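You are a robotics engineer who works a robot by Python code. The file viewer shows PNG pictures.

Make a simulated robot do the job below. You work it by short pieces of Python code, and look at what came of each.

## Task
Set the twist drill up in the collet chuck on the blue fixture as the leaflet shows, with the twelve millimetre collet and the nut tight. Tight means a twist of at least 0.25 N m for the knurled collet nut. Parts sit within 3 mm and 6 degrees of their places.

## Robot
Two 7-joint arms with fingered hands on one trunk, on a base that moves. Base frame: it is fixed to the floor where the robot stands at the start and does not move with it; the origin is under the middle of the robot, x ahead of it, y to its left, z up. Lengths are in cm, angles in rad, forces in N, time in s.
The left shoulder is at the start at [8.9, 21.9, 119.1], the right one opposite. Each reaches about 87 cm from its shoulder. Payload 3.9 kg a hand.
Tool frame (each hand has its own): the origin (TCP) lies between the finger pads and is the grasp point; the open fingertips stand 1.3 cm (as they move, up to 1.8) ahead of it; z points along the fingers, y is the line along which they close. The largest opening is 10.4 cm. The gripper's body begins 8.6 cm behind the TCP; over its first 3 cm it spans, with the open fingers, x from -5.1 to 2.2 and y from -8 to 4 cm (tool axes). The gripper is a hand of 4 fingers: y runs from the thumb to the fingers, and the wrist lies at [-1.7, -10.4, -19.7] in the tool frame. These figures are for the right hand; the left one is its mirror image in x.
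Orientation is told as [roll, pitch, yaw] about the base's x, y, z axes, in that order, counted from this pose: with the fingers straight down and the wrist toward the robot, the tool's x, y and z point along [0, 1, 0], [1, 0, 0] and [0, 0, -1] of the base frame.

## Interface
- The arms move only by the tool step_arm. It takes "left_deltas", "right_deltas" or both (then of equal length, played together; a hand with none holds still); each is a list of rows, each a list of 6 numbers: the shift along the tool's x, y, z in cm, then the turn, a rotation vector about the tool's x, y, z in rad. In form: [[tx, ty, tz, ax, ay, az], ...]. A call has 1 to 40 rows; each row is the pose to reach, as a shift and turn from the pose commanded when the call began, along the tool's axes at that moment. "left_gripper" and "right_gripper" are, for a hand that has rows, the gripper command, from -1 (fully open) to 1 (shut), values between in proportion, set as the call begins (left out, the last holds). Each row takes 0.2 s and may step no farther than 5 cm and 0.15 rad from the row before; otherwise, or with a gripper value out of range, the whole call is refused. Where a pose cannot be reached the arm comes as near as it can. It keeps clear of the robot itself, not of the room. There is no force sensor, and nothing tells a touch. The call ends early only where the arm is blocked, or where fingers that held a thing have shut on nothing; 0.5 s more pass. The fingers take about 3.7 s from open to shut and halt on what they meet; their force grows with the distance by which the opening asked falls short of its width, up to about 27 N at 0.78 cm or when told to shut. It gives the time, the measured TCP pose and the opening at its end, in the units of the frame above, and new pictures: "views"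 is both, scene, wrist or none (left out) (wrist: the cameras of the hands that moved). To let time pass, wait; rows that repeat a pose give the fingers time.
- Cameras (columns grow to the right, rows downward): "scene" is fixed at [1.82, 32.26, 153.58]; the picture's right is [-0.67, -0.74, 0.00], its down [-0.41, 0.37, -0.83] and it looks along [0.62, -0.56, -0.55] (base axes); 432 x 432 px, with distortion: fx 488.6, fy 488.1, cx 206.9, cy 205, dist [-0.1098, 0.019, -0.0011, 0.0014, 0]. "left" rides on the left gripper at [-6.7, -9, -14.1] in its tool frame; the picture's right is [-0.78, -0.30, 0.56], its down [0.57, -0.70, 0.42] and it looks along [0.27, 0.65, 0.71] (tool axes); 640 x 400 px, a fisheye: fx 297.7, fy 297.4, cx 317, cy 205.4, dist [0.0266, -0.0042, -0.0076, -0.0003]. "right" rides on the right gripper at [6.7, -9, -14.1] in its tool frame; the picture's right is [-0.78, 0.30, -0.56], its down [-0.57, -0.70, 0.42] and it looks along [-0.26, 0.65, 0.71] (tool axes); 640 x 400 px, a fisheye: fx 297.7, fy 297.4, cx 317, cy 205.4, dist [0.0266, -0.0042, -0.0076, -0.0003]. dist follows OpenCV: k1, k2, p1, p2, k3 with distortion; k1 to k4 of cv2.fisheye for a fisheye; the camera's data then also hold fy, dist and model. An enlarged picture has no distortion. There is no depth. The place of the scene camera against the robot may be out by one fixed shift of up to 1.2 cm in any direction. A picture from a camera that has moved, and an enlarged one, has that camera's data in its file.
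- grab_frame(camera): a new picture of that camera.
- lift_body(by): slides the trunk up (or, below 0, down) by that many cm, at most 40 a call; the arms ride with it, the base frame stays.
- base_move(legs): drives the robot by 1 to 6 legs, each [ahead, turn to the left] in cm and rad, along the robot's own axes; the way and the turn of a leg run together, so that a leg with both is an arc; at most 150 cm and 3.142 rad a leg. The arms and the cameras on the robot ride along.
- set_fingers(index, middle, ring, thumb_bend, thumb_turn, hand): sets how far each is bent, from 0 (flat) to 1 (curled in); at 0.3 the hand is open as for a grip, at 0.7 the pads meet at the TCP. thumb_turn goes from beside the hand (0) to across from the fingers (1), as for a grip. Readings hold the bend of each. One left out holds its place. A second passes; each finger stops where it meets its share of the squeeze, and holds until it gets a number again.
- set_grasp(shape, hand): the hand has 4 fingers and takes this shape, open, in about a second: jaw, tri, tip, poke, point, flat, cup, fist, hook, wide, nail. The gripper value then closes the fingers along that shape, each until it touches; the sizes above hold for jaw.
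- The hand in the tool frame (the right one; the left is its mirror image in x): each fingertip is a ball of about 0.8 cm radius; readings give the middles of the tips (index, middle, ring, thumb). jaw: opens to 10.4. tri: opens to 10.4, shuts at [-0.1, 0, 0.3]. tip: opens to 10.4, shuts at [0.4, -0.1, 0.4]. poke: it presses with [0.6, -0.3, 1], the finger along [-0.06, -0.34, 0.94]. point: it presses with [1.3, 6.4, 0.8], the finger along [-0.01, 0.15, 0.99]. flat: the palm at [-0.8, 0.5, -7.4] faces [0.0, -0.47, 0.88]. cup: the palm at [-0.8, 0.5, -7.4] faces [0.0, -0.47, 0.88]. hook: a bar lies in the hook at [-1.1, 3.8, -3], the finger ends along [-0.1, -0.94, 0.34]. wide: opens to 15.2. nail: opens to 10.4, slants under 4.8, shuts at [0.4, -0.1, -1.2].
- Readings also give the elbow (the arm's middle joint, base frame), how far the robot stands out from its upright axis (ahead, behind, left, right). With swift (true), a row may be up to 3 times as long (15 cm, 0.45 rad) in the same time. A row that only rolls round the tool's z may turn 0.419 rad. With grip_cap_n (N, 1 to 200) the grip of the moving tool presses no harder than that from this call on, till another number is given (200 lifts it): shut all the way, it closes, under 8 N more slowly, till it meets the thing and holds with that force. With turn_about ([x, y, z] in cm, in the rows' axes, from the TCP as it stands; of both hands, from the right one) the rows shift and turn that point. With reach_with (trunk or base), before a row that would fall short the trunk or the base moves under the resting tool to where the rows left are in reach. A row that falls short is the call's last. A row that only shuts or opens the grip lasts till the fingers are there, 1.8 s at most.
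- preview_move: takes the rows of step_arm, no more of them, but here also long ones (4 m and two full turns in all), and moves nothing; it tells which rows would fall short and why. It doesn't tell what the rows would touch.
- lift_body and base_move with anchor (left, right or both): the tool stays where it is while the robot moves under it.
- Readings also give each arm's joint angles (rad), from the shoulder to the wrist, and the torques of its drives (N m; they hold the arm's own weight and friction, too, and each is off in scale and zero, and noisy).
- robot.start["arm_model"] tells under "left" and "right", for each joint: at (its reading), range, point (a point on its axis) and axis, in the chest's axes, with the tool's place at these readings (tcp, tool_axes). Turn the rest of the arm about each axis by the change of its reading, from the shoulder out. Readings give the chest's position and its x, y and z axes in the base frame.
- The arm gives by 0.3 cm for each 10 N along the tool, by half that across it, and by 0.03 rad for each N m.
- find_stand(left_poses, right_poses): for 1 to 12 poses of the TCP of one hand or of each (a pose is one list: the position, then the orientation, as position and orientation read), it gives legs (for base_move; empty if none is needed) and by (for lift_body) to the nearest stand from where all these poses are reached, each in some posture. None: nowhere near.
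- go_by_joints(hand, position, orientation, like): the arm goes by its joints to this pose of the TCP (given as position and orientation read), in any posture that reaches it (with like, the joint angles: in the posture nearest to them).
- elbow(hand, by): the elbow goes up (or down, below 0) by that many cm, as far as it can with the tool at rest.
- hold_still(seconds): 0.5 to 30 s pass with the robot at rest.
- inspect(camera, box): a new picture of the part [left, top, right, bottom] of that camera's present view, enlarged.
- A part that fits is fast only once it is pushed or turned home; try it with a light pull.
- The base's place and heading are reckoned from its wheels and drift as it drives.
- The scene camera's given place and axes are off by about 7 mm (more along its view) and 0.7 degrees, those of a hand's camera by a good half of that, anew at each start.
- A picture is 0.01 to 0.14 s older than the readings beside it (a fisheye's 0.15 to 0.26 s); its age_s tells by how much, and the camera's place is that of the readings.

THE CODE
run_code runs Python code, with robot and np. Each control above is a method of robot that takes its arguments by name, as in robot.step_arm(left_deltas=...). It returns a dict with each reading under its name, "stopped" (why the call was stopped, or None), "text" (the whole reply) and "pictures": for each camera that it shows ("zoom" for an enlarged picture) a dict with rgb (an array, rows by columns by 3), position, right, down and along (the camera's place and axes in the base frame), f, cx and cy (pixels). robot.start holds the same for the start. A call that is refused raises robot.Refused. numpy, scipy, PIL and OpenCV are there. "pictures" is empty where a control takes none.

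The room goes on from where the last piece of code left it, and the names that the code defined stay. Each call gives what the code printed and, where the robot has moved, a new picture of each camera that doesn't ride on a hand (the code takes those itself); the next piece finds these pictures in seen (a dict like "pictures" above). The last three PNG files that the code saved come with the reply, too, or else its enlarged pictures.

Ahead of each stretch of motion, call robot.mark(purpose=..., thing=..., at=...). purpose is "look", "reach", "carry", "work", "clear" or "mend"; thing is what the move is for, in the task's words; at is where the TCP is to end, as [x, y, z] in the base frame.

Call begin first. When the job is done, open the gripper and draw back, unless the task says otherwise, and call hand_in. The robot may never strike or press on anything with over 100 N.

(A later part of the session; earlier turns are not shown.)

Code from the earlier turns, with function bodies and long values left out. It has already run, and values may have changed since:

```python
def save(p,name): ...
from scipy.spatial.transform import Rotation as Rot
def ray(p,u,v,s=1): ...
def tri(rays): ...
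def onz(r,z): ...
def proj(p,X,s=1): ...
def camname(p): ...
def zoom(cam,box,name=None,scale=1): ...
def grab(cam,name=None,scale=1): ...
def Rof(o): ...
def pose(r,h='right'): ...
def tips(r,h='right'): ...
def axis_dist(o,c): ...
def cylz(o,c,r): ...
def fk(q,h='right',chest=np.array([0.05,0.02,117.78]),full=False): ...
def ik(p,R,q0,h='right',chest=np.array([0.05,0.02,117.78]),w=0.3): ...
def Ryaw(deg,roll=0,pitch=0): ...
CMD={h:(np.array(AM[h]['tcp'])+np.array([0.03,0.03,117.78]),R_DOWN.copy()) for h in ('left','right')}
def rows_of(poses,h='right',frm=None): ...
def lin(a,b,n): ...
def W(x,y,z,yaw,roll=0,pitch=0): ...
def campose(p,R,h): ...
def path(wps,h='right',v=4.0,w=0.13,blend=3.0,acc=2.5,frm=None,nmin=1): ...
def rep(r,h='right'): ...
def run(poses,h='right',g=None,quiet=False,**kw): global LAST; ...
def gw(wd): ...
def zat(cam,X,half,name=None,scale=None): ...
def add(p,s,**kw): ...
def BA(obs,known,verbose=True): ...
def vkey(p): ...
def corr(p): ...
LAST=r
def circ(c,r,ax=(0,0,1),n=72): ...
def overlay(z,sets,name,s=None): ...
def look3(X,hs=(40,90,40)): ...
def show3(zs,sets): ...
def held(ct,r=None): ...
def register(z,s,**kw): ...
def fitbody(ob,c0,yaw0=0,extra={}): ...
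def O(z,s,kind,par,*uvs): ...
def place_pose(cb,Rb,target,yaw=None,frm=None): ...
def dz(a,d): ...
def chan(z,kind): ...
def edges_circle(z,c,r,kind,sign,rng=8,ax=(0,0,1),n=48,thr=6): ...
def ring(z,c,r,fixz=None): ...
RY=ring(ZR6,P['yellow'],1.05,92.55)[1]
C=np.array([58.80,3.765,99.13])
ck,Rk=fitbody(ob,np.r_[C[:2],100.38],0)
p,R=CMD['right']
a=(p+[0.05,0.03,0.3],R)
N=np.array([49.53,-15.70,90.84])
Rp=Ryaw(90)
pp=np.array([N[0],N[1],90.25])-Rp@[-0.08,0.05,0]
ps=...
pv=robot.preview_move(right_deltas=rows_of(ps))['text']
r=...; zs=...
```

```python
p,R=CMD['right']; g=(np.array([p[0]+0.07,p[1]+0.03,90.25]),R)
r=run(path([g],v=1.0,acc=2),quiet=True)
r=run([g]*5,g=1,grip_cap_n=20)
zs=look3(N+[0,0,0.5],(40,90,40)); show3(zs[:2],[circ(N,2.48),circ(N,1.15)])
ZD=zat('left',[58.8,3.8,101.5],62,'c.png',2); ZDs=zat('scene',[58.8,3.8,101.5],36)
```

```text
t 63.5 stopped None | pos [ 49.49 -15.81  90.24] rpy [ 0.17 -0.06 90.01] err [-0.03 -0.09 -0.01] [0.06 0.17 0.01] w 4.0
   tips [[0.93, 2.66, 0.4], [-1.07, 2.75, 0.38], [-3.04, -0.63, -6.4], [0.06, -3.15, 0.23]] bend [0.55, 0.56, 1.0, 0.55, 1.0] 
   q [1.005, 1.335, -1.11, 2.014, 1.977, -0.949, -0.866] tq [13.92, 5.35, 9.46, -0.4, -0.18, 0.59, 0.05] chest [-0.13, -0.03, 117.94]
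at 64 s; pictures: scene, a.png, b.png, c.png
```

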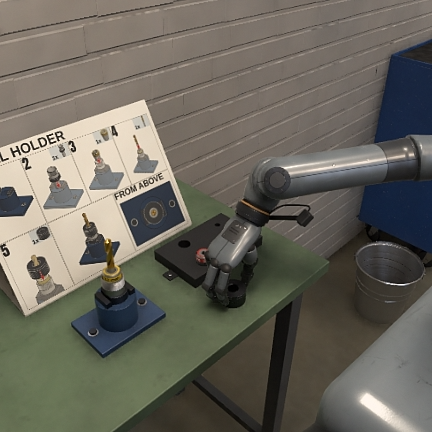

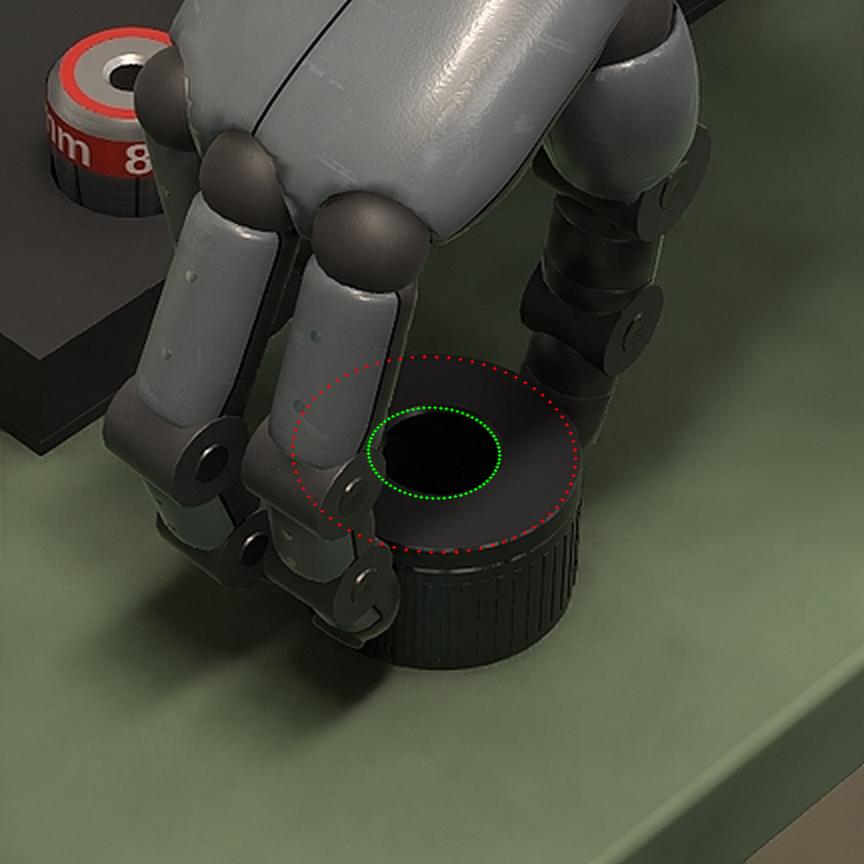

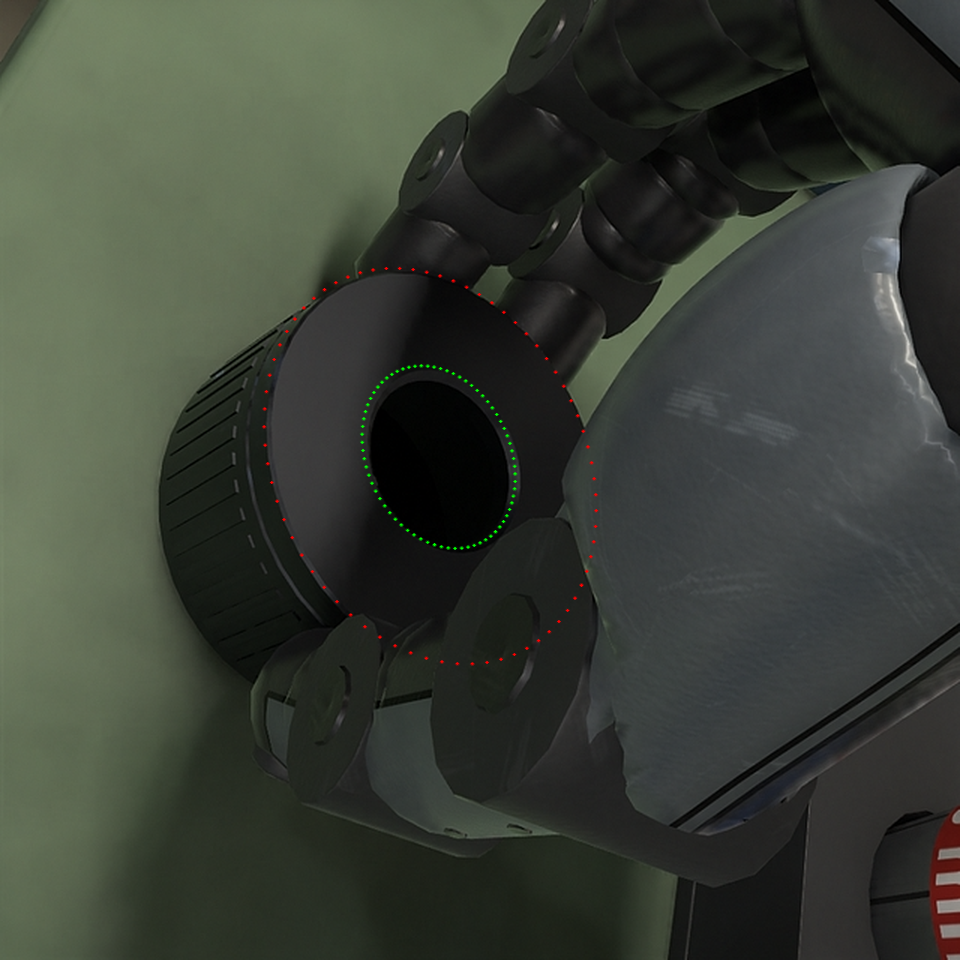

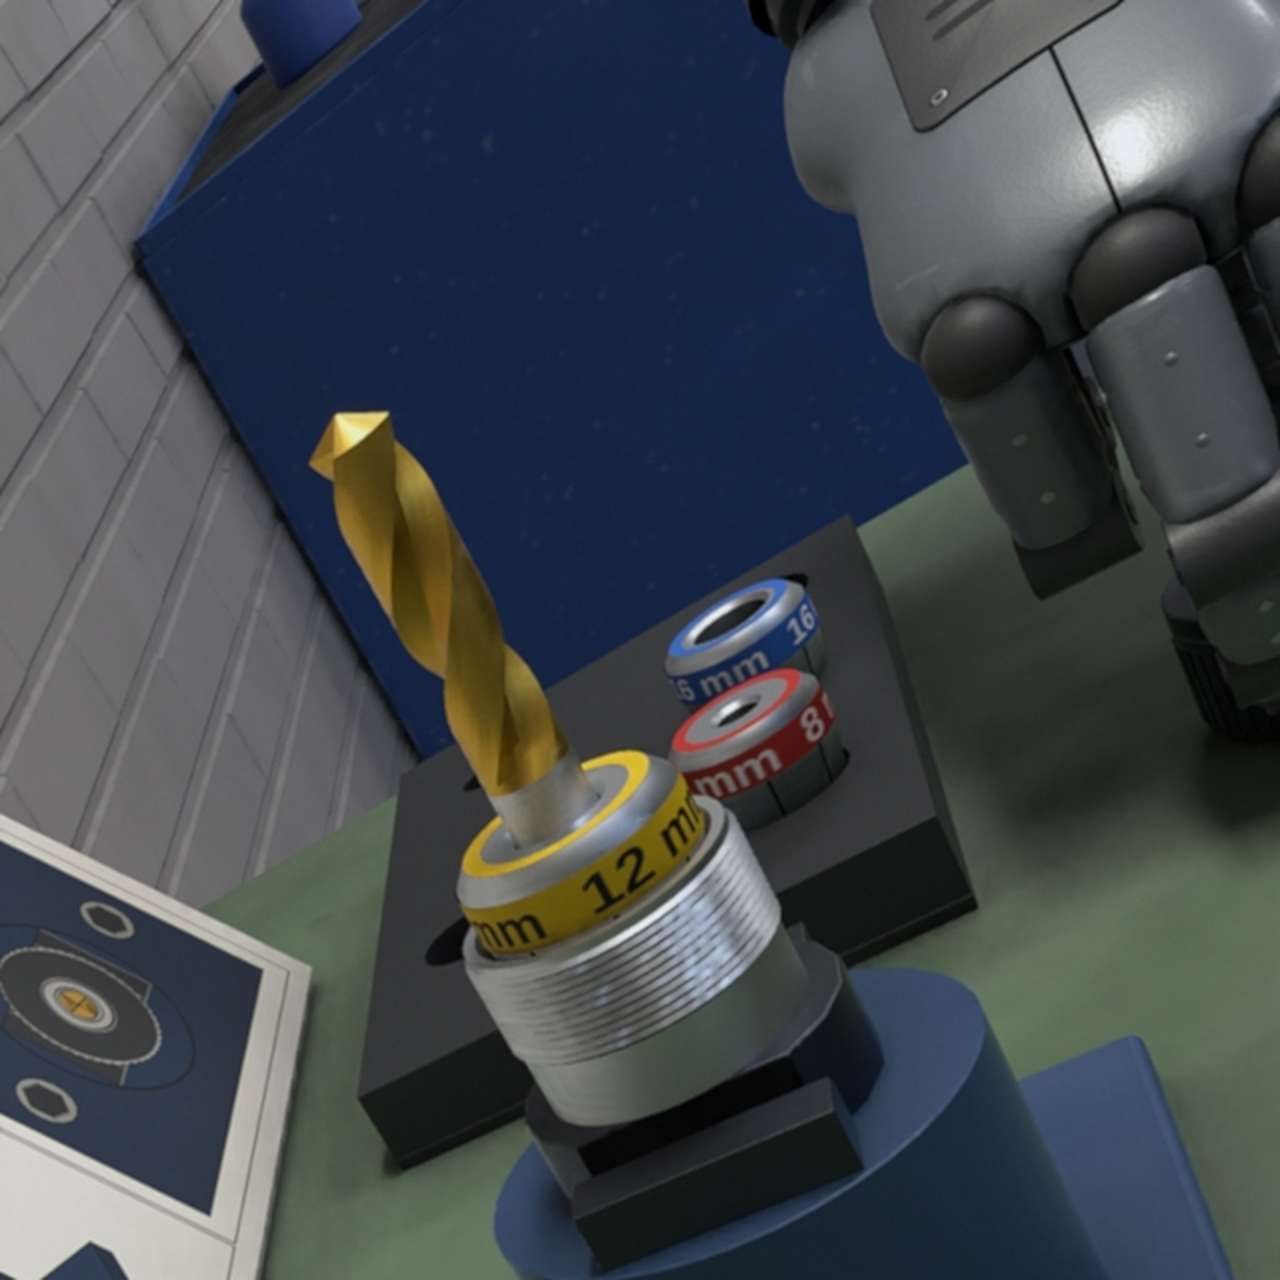

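```python
robot.mark(purpose='carry',thing='knurled collet nut',at=[58.8,3.75,101.0])
nt=np.array([-0.09,0.05,-0.62]); Rp=Ryaw(125); pp=np.array([C[0]+0.05,C[1],108.3])-Rp@nt
p,R=CMD['right']
ps=path([(p+[0,0,5],R),(pp+[-2.6,-5.8,3.6],Ryaw(117)),(pp+[0,0,3.8],Rp),(pp,Rp)],v=3.2,w=0.11,blend=1.8,acc=4)
print(len(ps),[p[0].round(1).tolist() for p in ps]); pv=robot.preview_move(right_deltas=rows_of(ps+[W(58.8,3.75,100.5,y) for y in range(125,-40,-15)]))['text']; print(pv)
if 'every row' in pv:
    r=run(ps)
    zs=(zat('scene',[58.8,3.8,104],40,'a.png',3),zat('right',[58.8,3.8,104],90,'b.png',2),zat('left',[58.8,3.8,102.5],66,'c.png',2))
```

```text
16 [[49.5, -15.7, 90.6], [49.5, -15.7, 91.8], [49.5, -15.7, 93.6], [49.9, -15.0, 96.1], [50.8, -13.1, 98.3], [51.7, -11.3, 100.5], [52.6, -9.4, 102.7], [53.5, -7.6, 104.9], [54.4, -5.7, 107.1], [55.4, -3.8, 109.3], [56.4, -1.7, 111.1], [57.6, 1.0, 111.4], [58.6, 3.3, 111.0], [58.8, 3.7, 109.2], [58.8, 3.7, 108.1], [58.8, 3.7, 107.7]]
every row is in reach
right fingertips at the last pose, as now bent (base frame): [[61.6, 3.4, 100.1], [60.8, 1.6, 100.1], [57.0, 1.3, 106.8], [55.9, 5.1, 100.2]]
t 67.2 stopped None | pos [ 58.79   3.7  107.62] rpy [ -0.11   0.11 124.96] err [-0.015  0.028 -0.06 ] [-0.03 -0.16 -0.04] w 3.81
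   tips [[0.93, 2.66, 0.4], [-1.06, 2.62, 0.32], [-2.97, -0.41, -6.35], [0.06, -3.15, 0.23]] bend [0.55, 0.56, 1.0, 0.55, 1.0] 
   q [1.571, 0.499, -0.998, 1.056, 2.103, -1.639, -1.211] tq [20.92, 5.44, 8.19, 0.29, 0.17, 0.34, 0.1] chest [-0.01, 0.0, 117.5]
at 67 s; pictures: scene, a.png, b.png, c.png
```

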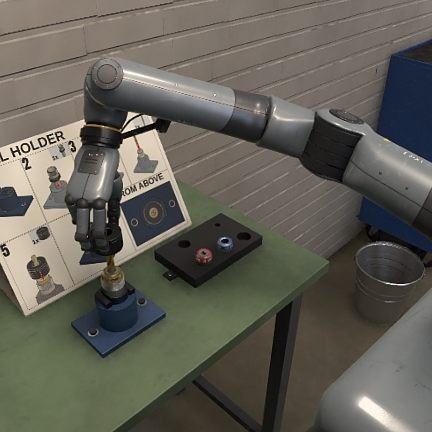

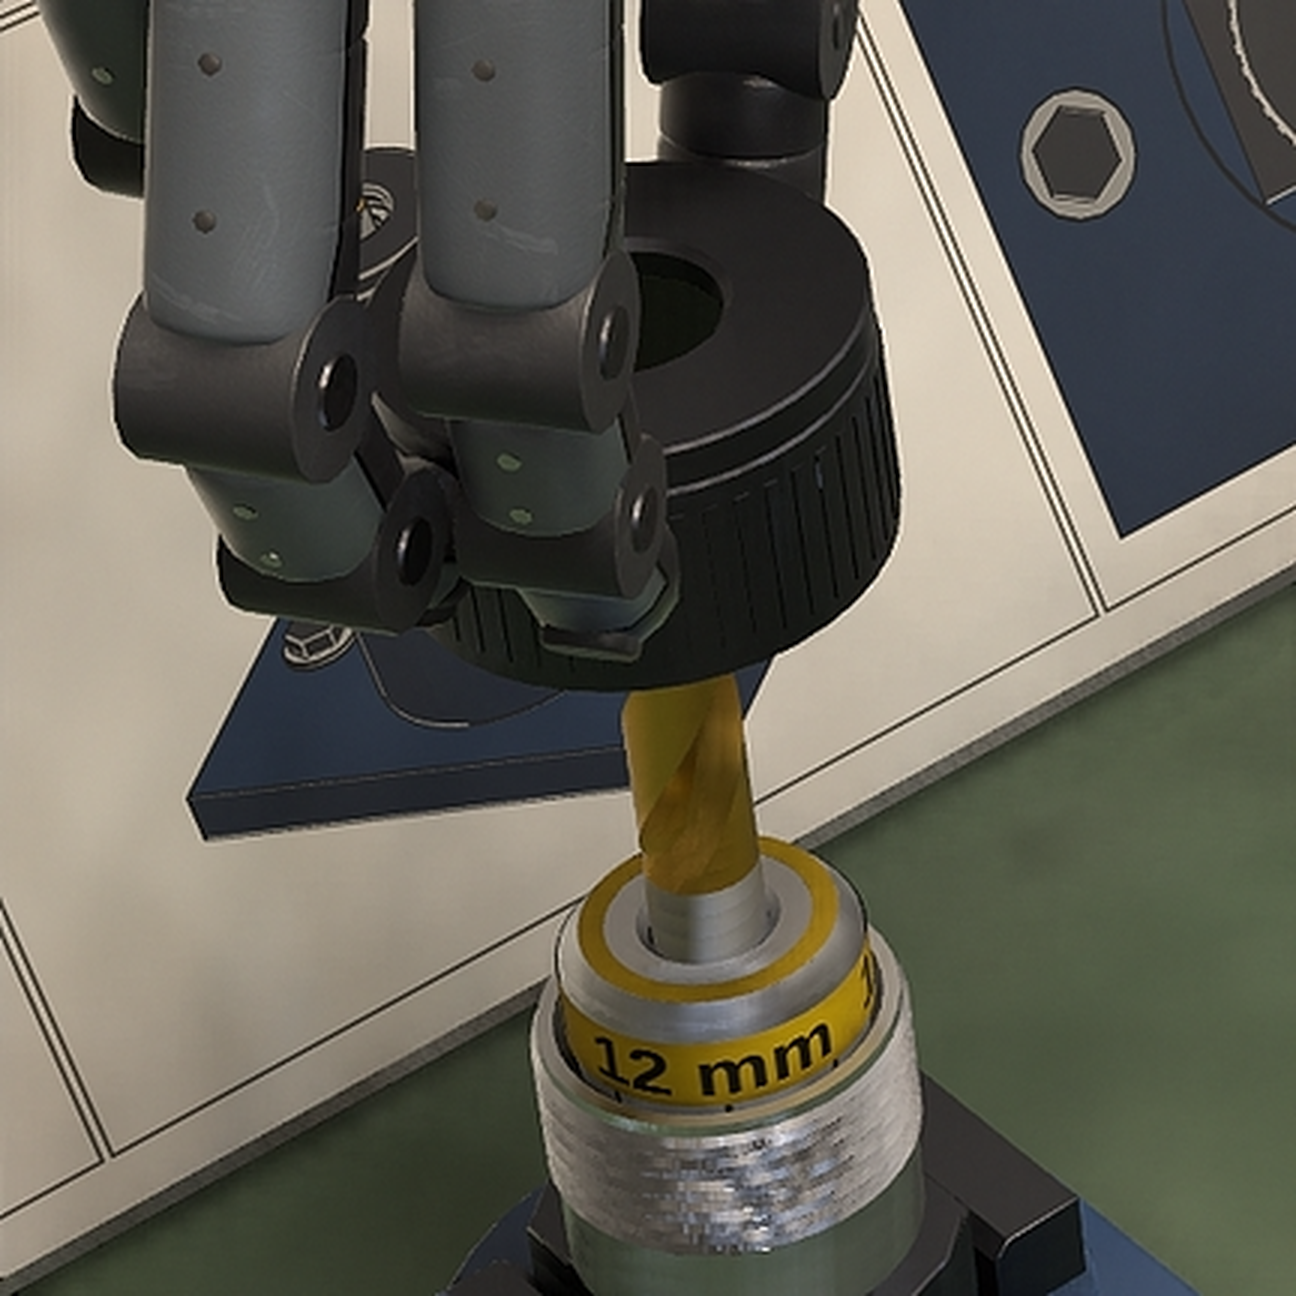

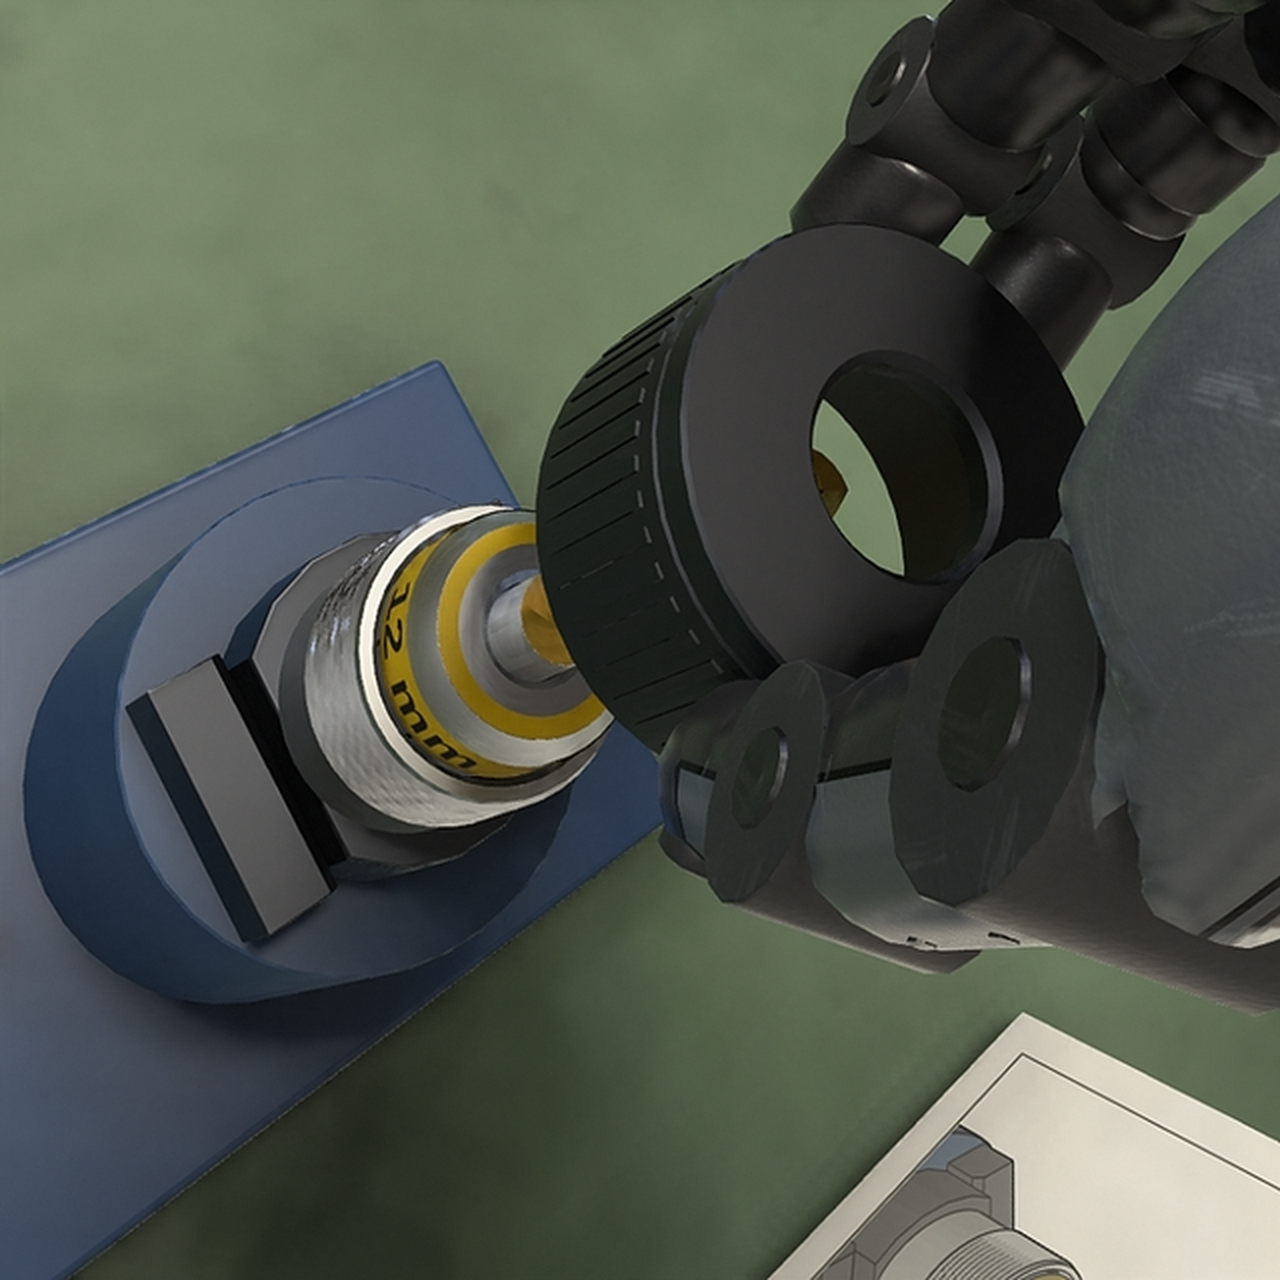

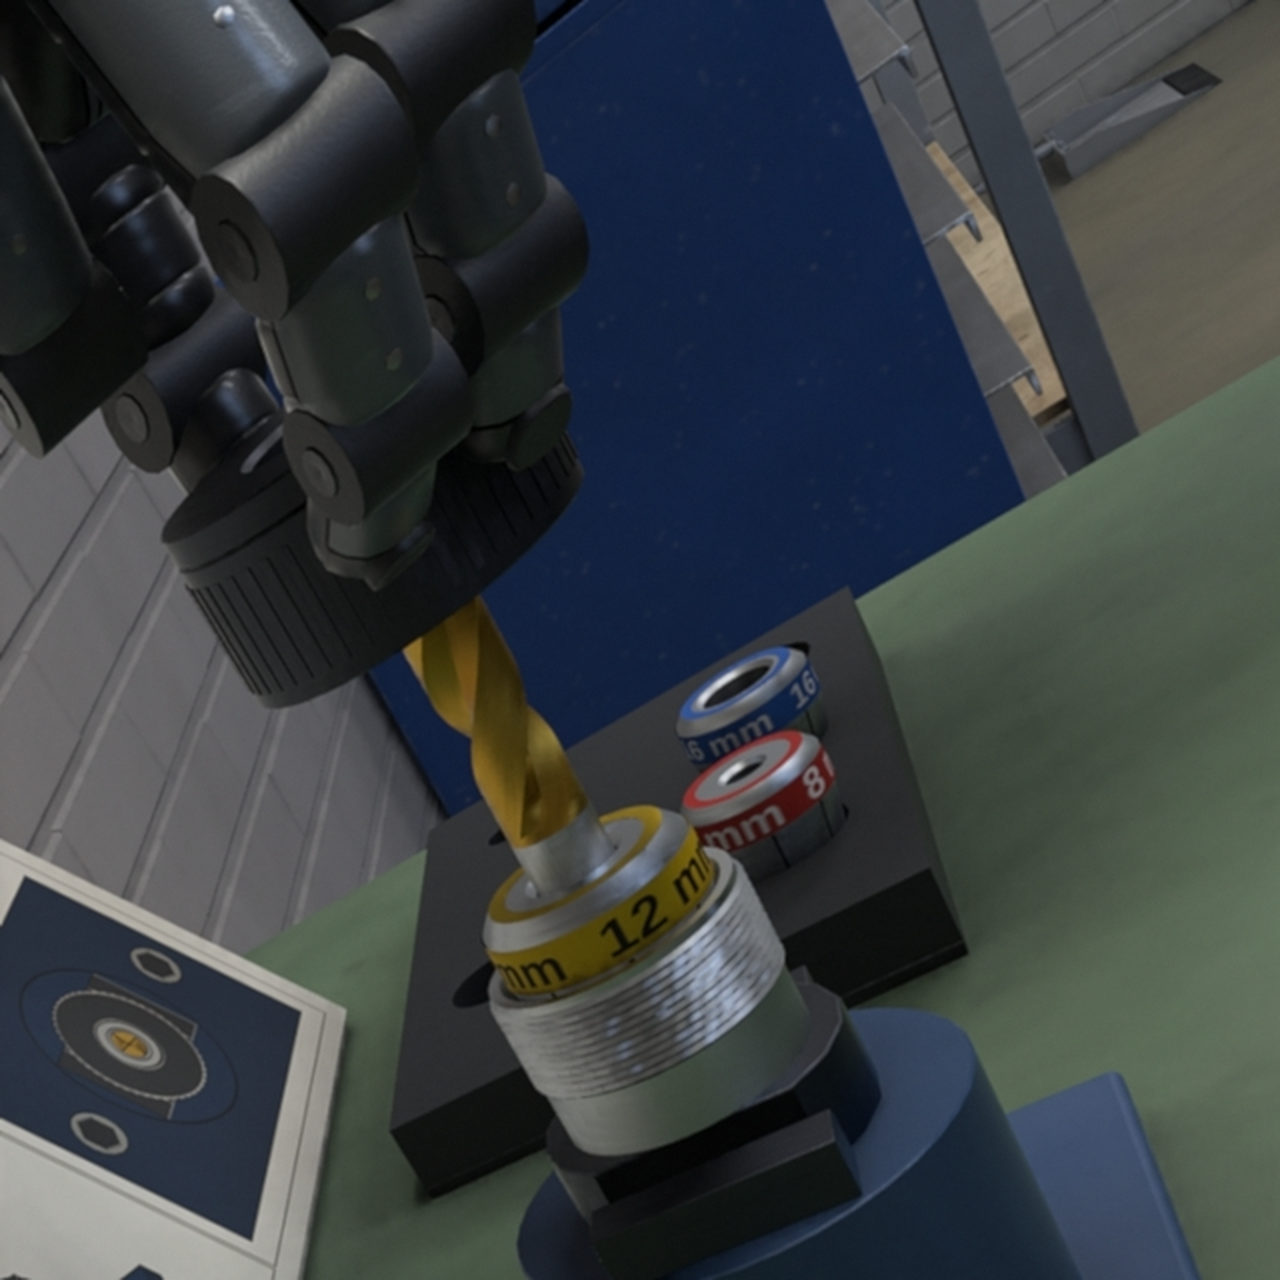

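```python
S,Rr,L=zs
register(Rr,2,lugR_out_near=(146,693),lugR_out_far=(269,934),leafBL=(1024,1012))
register(L,2,lugL_out_near=(835,1137),lugL_out_far=(591,1238),lugR_out_near=(804,966),trayNL=(931,866),trayFL=(390,1131),trayNR=(847,586),red=(742,768),trayFR=(430,831),leafBR=(347,1010),leafPicBR=(301,1012))
print([ring(zz,ck,RY,ck[2])[0] for zz in zs])
ob=O(S,3,'circ',(0,'rt'),(660,162),(830,209),(868,280),(740,420),(690,441),(820,370))+O(S,3,'circ',('zb','r'),(600,690),(775,653),(860,597),(470,661))+O(S,3,'sil','r',(888,385),(900,480))
ob+=O(Rr,2,'circ',(0,'rt'),(852,223),(970,267),(1070,388),(681,430),(718,585),(770,650),(700,320))+O(Rr,2,'circ',(0,'rh'),(875,350),(1003,490),(810,445),(930,584))+O(Rr,2,'circ',('zb','r'),(536,520),(575,667),(640,738))+O(Rr,2,'sil','r',(630,332),(720,273))
ob+=O(L,2,'circ',('zb','r'),(280,708),(405,647),(500,576),(584,477))+O(L,2,'sil','r',(190,595),(245,682),(574,444))+O(L,2,'circ',(0,'rt'),(162,534),(178,505))
cb,Rb=fitbody(ob,held(nt),0,{'rt':(2.48,.03),'zb':(-2.7,.1),'r':(2.53,.03),'rh':(1.15,.05)})
p,R=pose(LAST); print('in tool',R.T@(cb-p),R.T@Rb[:,2])
```

```text
reg ('right', 58.42, -7.41, 121.85) [-0.083 -0.008 -0.104] [-4.135 -0.484  2.294] res [ 0.1 -0.5 -0.5  0.3  0.4  0.2]
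reg ('left', 51.25, 36.8, 113.07) [ 0.117  0.194 -0.012] [-0.48   0.117  1.033] res [ 0.1  0.4  0.4  2.   0.5 -1.7 -1.5 -0.3  0.1 -0.5 -0.2  0.6  0.   0.7  1.  -0.5 -0.4 -0.5  0.2 -0.3]
[array([ 58.824,   3.708, 100.342]), array([ 58.788,   3.797, 100.342]), array([ 58.784,   3.778, 100.342])]
c [ 58.94    3.793 108.213] [0.011 0.016 0.014] tilt x,y,yaw deg [-1.876  1.378 -0.007] [ 0.465  0.303 57.296] {'rt': 2.519, 'zb': -2.855, 'r': 2.508, 'rh': 1.145} 
res [-0.1  1.1  3.3 -1.6 -1.3  1.1 -3.  -0.7  1.2 -4.4  4.4  1.6 -2.1 -0.5  2.1  0.2  1.7 -2.4  1.   1.1  3.1 -1.  -2.4 -4.5 -2.6 -4.2 -1.8 -0.3  0.3  2.3  4.5
  3.2  1.   2.  -0.1 -4.7 -0.9  1.3 -1.6 -0.7 -0.1]
in tool [-0.177 -0.011 -0.593] [-0.04   0.011 -0.999]
at 67 s; pictures: none, as the robot has not moved
```

```python
a=place_pose(cb,Rb,[C[0],C[1],107.2])
r=run(lin(CMD['right'],a,3)+[dz(a,d) for d in (-0.8,-1.8,-2.8,-3.7,-4.4,-4.8,-4.9)])
zs=(zat('scene',[58.8,3.8,100.5],36,'a.png',3),zat('right',[58.8,3.8,100.5],90,'b.png',2),zat('left',[58.8,3.8,100.5],56,'c.png',2))
```

```text
t 69.6 stopped None | pos [ 58.74   3.62 101.7 ] rpy [ -2.23  -0.57 124.96] err [ 0.062 -0.042 -0.06 ] [-0.13 -0.12 -0.05] w 3.77
   tips [[0.93, 2.66, 0.4], [-1.06, 2.62, 0.32], [-2.97, -0.41, -6.35], [0.09, -3.14, 0.29]] bend [0.55, 0.56, 1.0, 0.58, 1.0] 
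   q [1.442, 0.525, -1.021, 1.162, 2.047, -1.524, -1.258] tq [21.18, 5.05, 8.38, 0.65, 0.11, 0.29, 0.09] chest [-0.03, 0.12, 118.21]
at 70 s; pictures: scene, a.png, b.png, c.png
```

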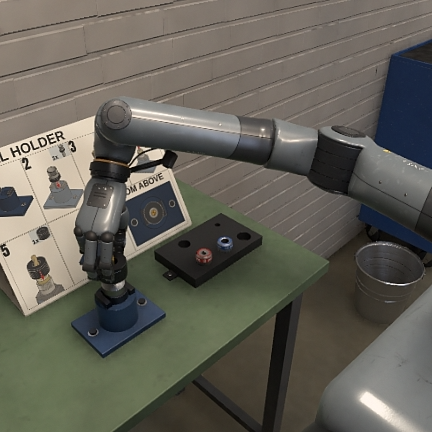

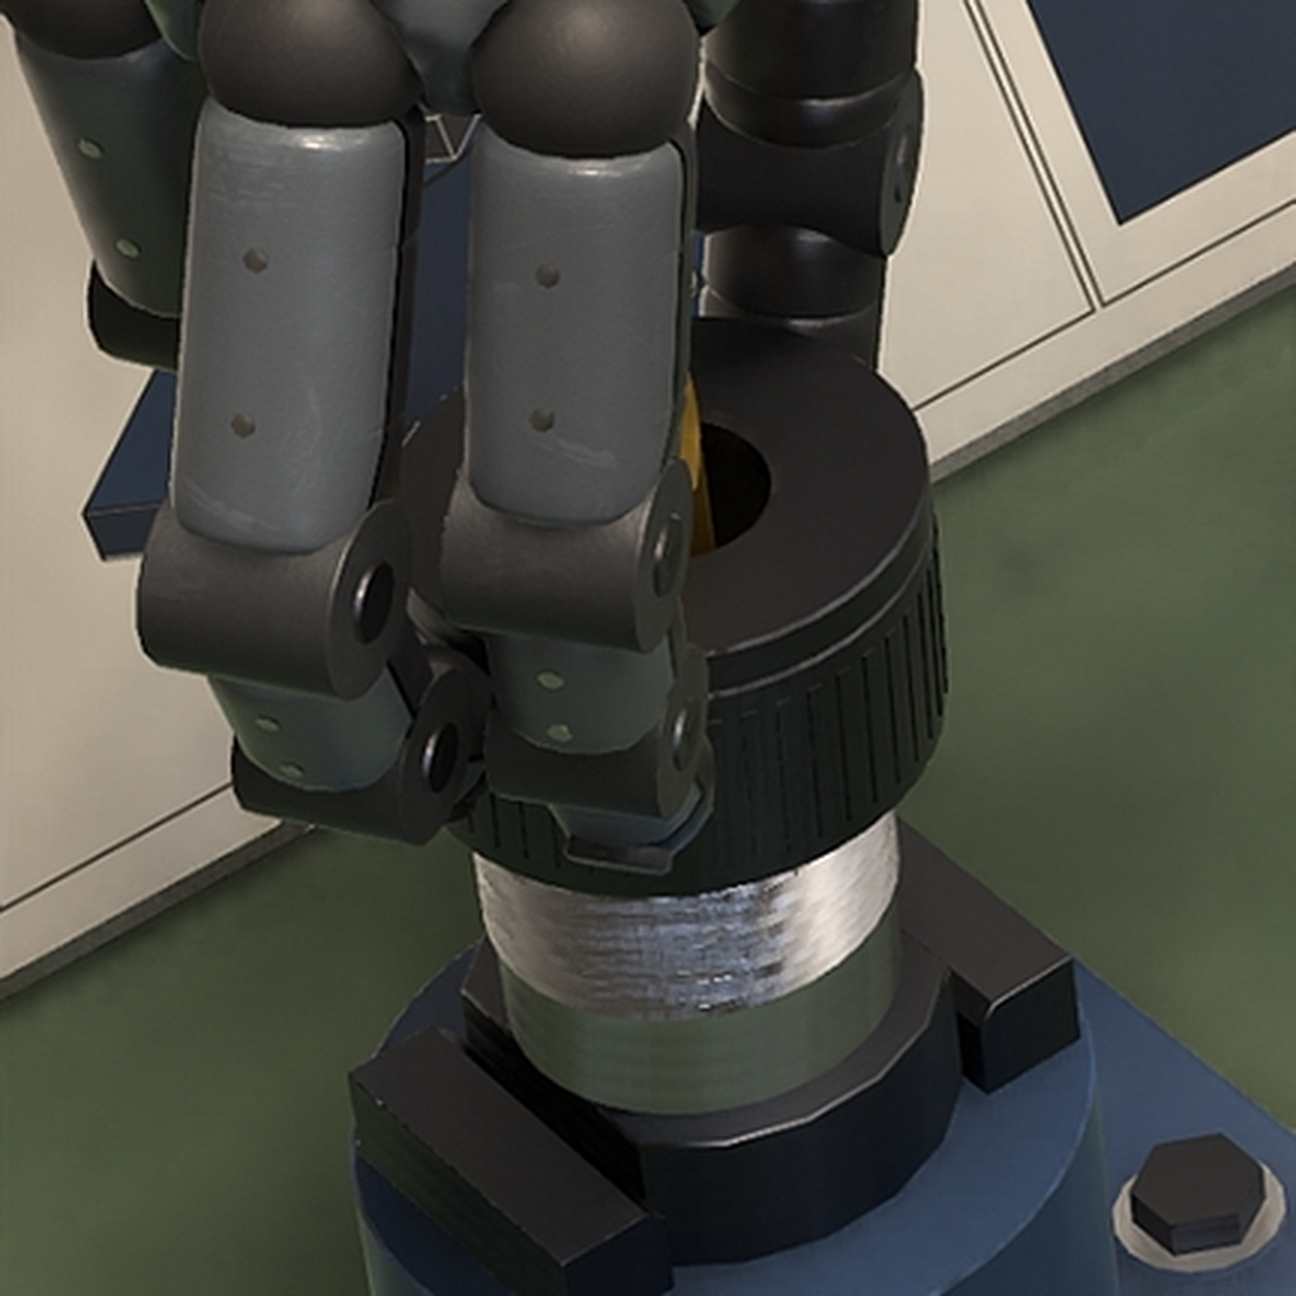

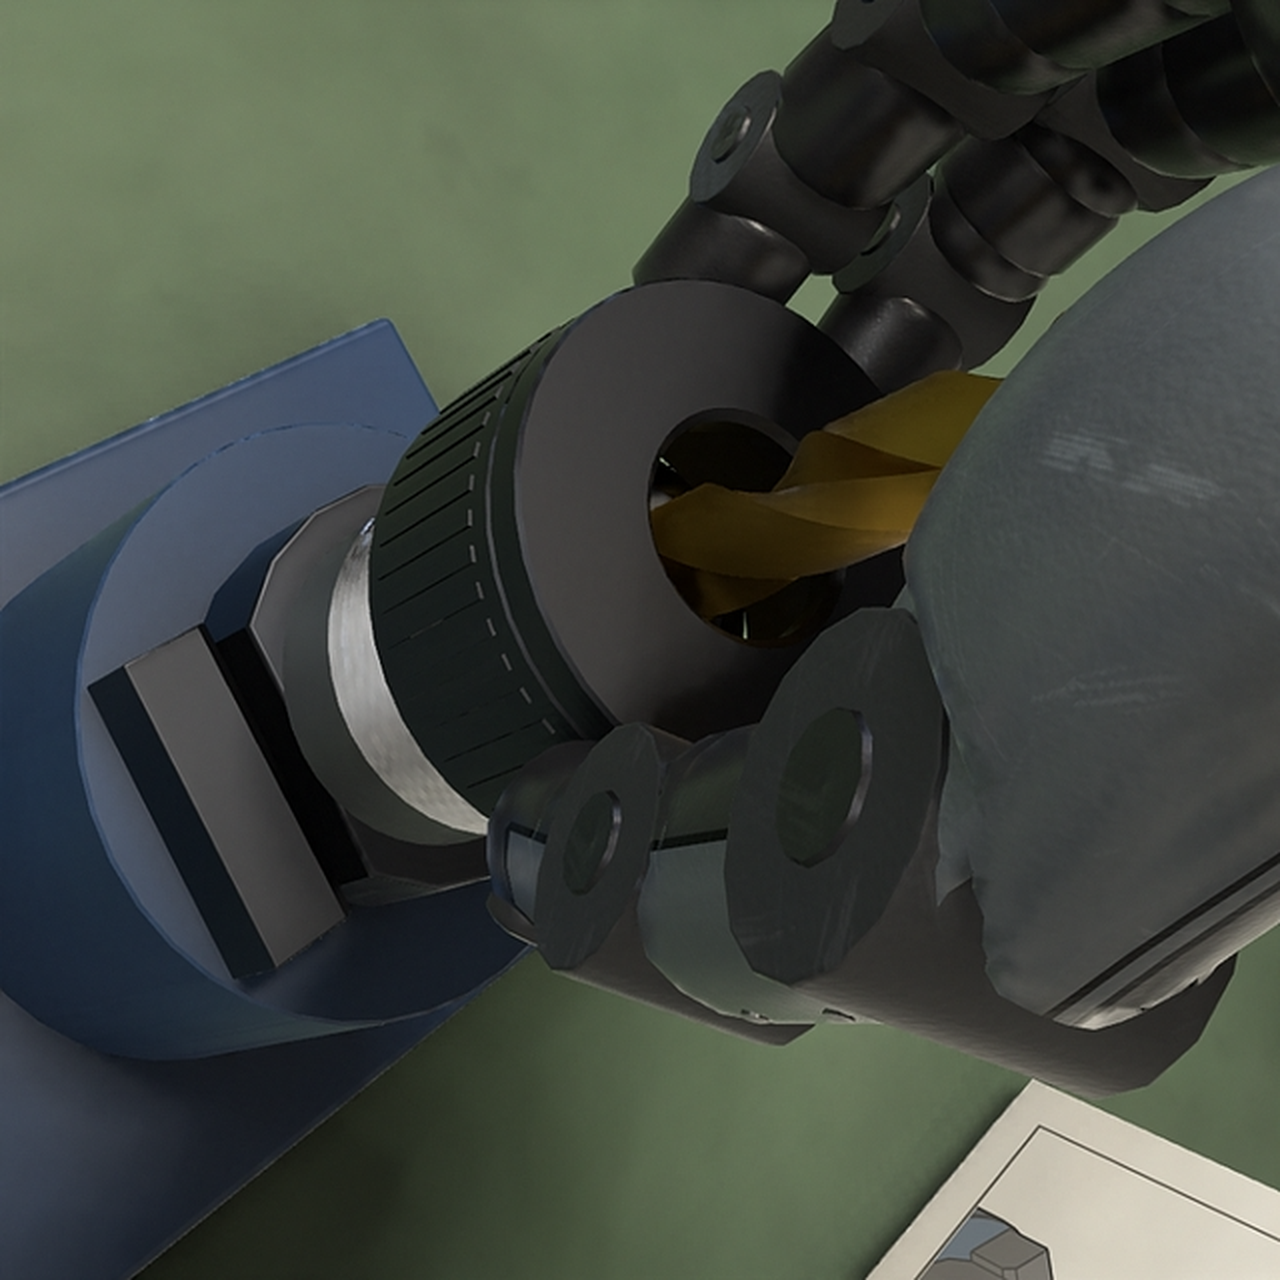

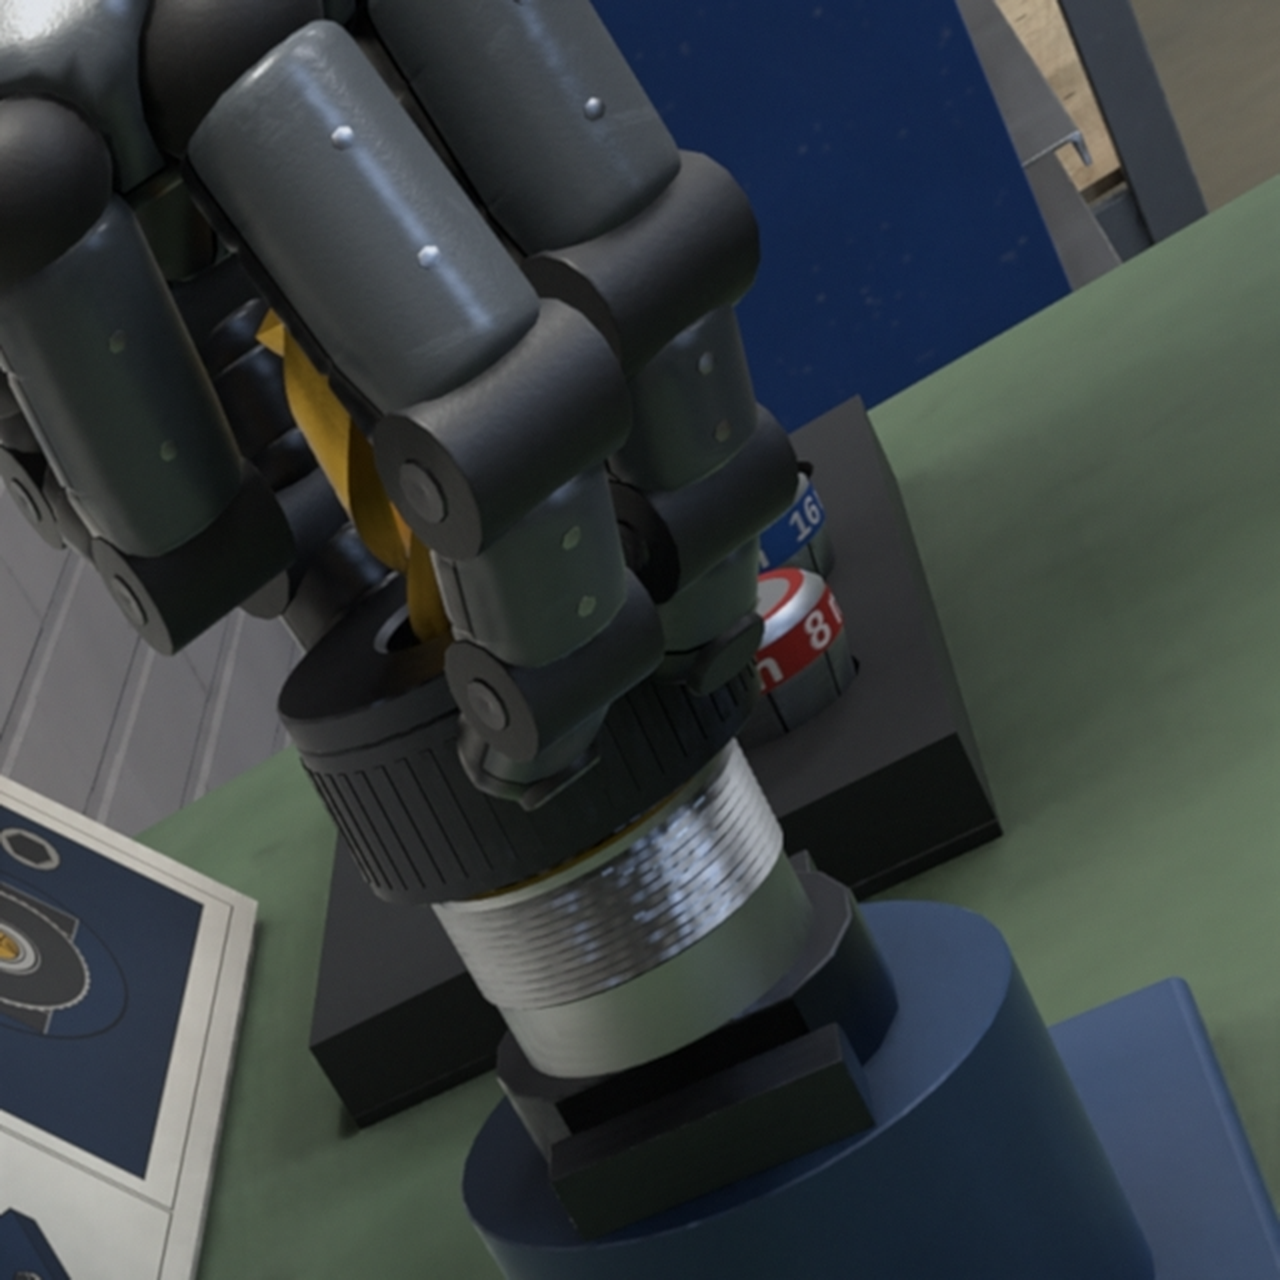

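```python
S,Rr,L=zs
register(Rr,2,lugR_out_near=(123,666),lugR_out_far=(276,966),leafBL=(1033,1078))
register(L,2,lugL_out_near=(843,1059),lugL_out_far=(551,1181),lugR_out_near=(806,849),trayNL=(957,733),trayFL=(309,1048),trayNR=(858,394),leafBR=(257,902),leafPicBR=(203,905))
ob=O(S,3,'circ',(0,'rt'),(710,315),(878,374),(927,460),(800,613),(720,650),(880,556),(440,402))+O(S,3,'circ',('zb','r'),(640,897),(815,861),(895,810),(478,854))+O(S,3,'sil','r',(938,550),(948,670))
ob+=O(Rr,2,'circ',(0,'rt'),(690,278),(800,314),(875,385),(514,490),(550,645),(605,710),(533,378))+O(Rr,2,'circ',(0,'rh'),(718,408),(648,500),(760,646))+O(Rr,2,'circ',('zb','r'),(368,583),(408,727),(470,803))+O(Rr,2,'sil','r',(440,412),(545,336))
ob+=O(L,2,'circ',('zb','r'),(415,904),(490,893),(600,846),(730,742))+O(L,2,'sil','r',(306,775),(370,884))+O(L,2,'circ',(0,'rt'),(278,708),(300,662))
cb,Rb=fitbody(ob,held(nt),0,{'rt':(2.5,.03),'zb':(-2.75,.1),'r':(2.53,.03),'rh':(1.15,.05)})
p,R=pose(LAST); print('in tool',R.T@(cb-p),R.T@Rb[:,2],'bottom',cb+Rb@[0,0,-2.75])
show3(zs,[circ(cb,2.5,Rb[:,2]),circ(cb+Rb@[0,0,-2.75],2.5,Rb[:,2]),circ(C-[0,0,1.7],2.0)])
```

```text
reg ('right', 58.04, -8.04, 115.56) [-0.067 -0.049 -0.118] [-3.487  2.917  1.111] res [-0.  -0.4 -0.4  0.2  0.5  0.3]
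reg ('left', 51.25, 36.79, 113.07) [ 0.114  0.135 -0.007] [-1.895  1.027  0.222] res [ 0.1  0.  -0.1  0.9  0.7  0.3 -0.9 -1.3  0.3 -0.3 -0.   1.   0.  -0.2  0.1 -0.4]
c [ 58.699   3.657 102.351] [0.009 0.013 0.011] tilt x,y,yaw deg [ 0.594 -0.848  0.005] [ 0.418  0.34  57.296] {'rt': 2.5, 'zb': -2.842, 'r': 2.524, 'rh': 1.131} 
res [ 0.1  0.3  3.5 -3.2  0.4 -1.4 -2.6 -0.8  1.4  3.2 -2.2  3.2  2.2 -1.3  0.5  0.9  0.6  3.7 -1.2  1.   0.5 -1.5  0.2 -3.7 -3.4 -2.7 -4.2 -1.4 -1.1  2.1  4.4
  0.1  3.5  1.7 -0.7 -0.6  0.  -0.9 -0.2 -0.4]
in tool [-0.013  0.061 -0.65 ] [-0.021  0.01  -1.   ] bottom [58.74   3.686 99.601]
at 70 s; pictures: a.png, b.png, c.png
```

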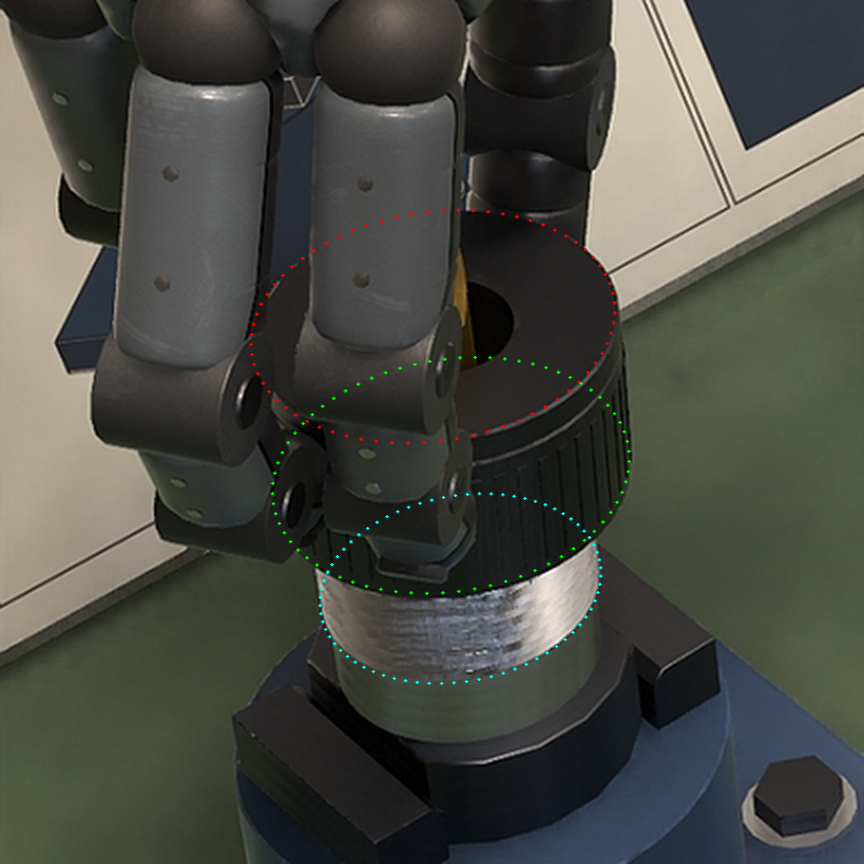

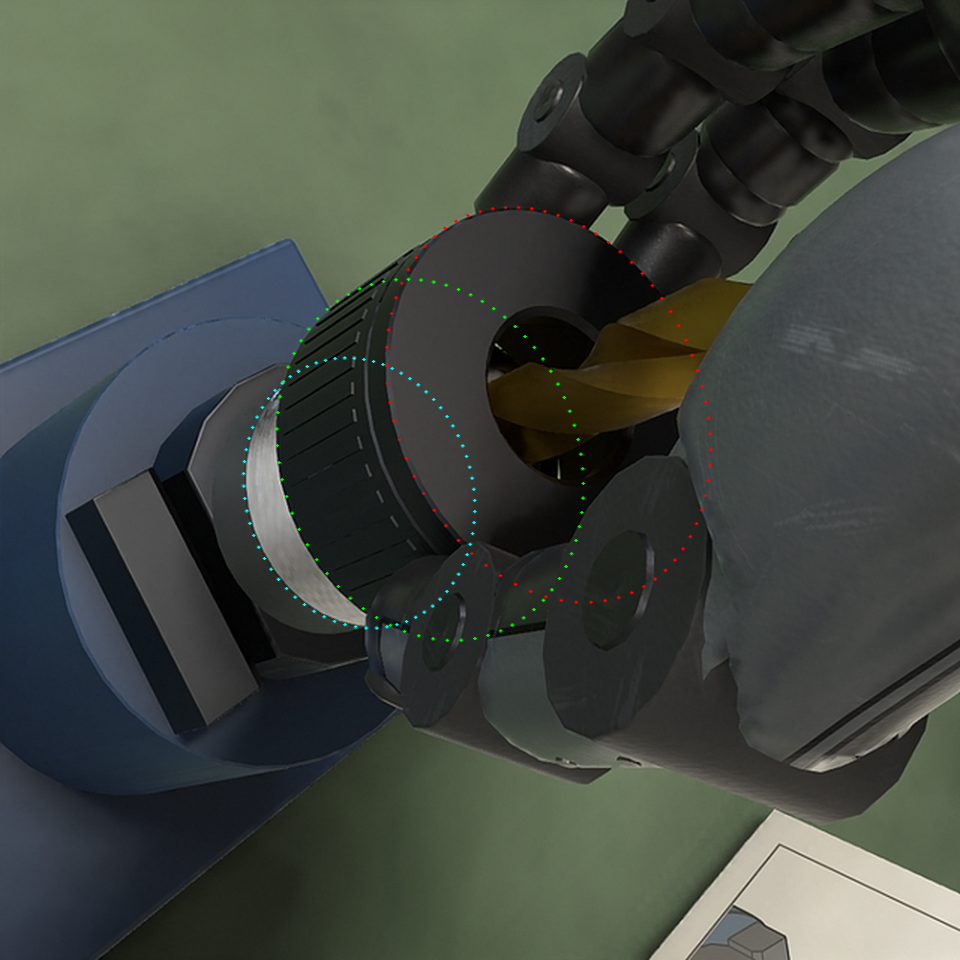

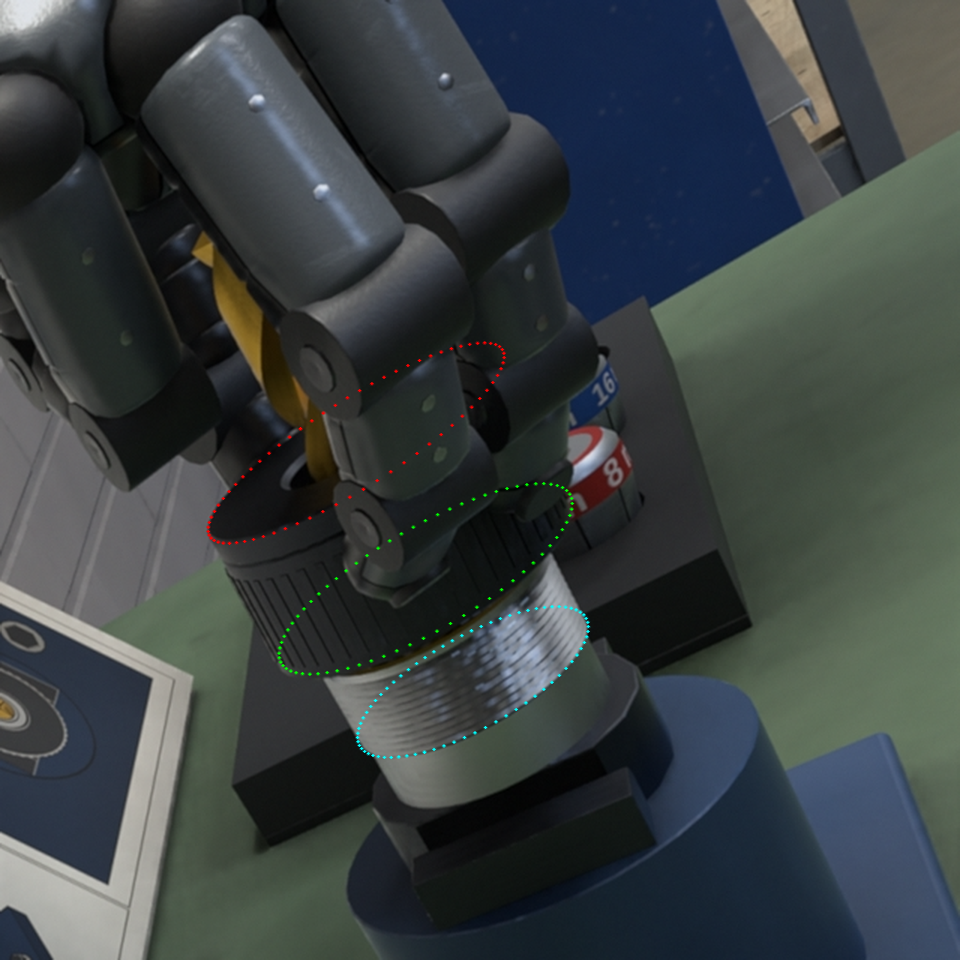

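```python
Rb2=Rot.from_rotvec(Rot.from_matrix(Rb).as_rotvec()*0.7).as_matrix()
a=place_pose(cb,Rb2,[C[0]-0.01,C[1]-0.01,cb[2]-0.3])
r=run(lin(CMD['right'],a,2)+[dz(a,-0.25),dz(a,-0.5),dz(a,-0.6),dz(a,-0.6)])
def nutview(top,names='abc'):
    zs=(zat('scene',[58.8,3.8,100.5],36),zat('right',[58.8,3.8,100.5],90),zat('left',[58.8,3.8,100.5],56))
    c=np.r_[C[:2],top]; show3(zs,[circ(c,2.5),circ(c-[0,0,2.8],2.5),circ(C-[0,0,1.7],2.0)]); return zs
zs=nutview(cb[2]-0.9)
```

```text
t 71.0 stopped None | pos [ 58.74   3.79 100.95] rpy [ -1.49  -0.4  124.9 ] err [-0.023  0.035  0.09 ] [-0.28 -0.21 -0.1 ] w 3.76
   tips [[0.93, 2.66, 0.4], [-1.06, 2.62, 0.32], [-2.97, -0.41, -6.35], [0.1, -3.2, 0.22]] bend [0.55, 0.56, 1.0, 0.59, 1.0] 
   q [1.436, 0.506, -1.026, 1.141, 2.037, -1.524, -1.264] tq [21.03, 4.14, 8.39, 1.08, 0.09, 0.36, 0.08] chest [-0.05, 0.12, 118.22]
at 71 s; pictures: scene, a.png, b.png, c.png
```

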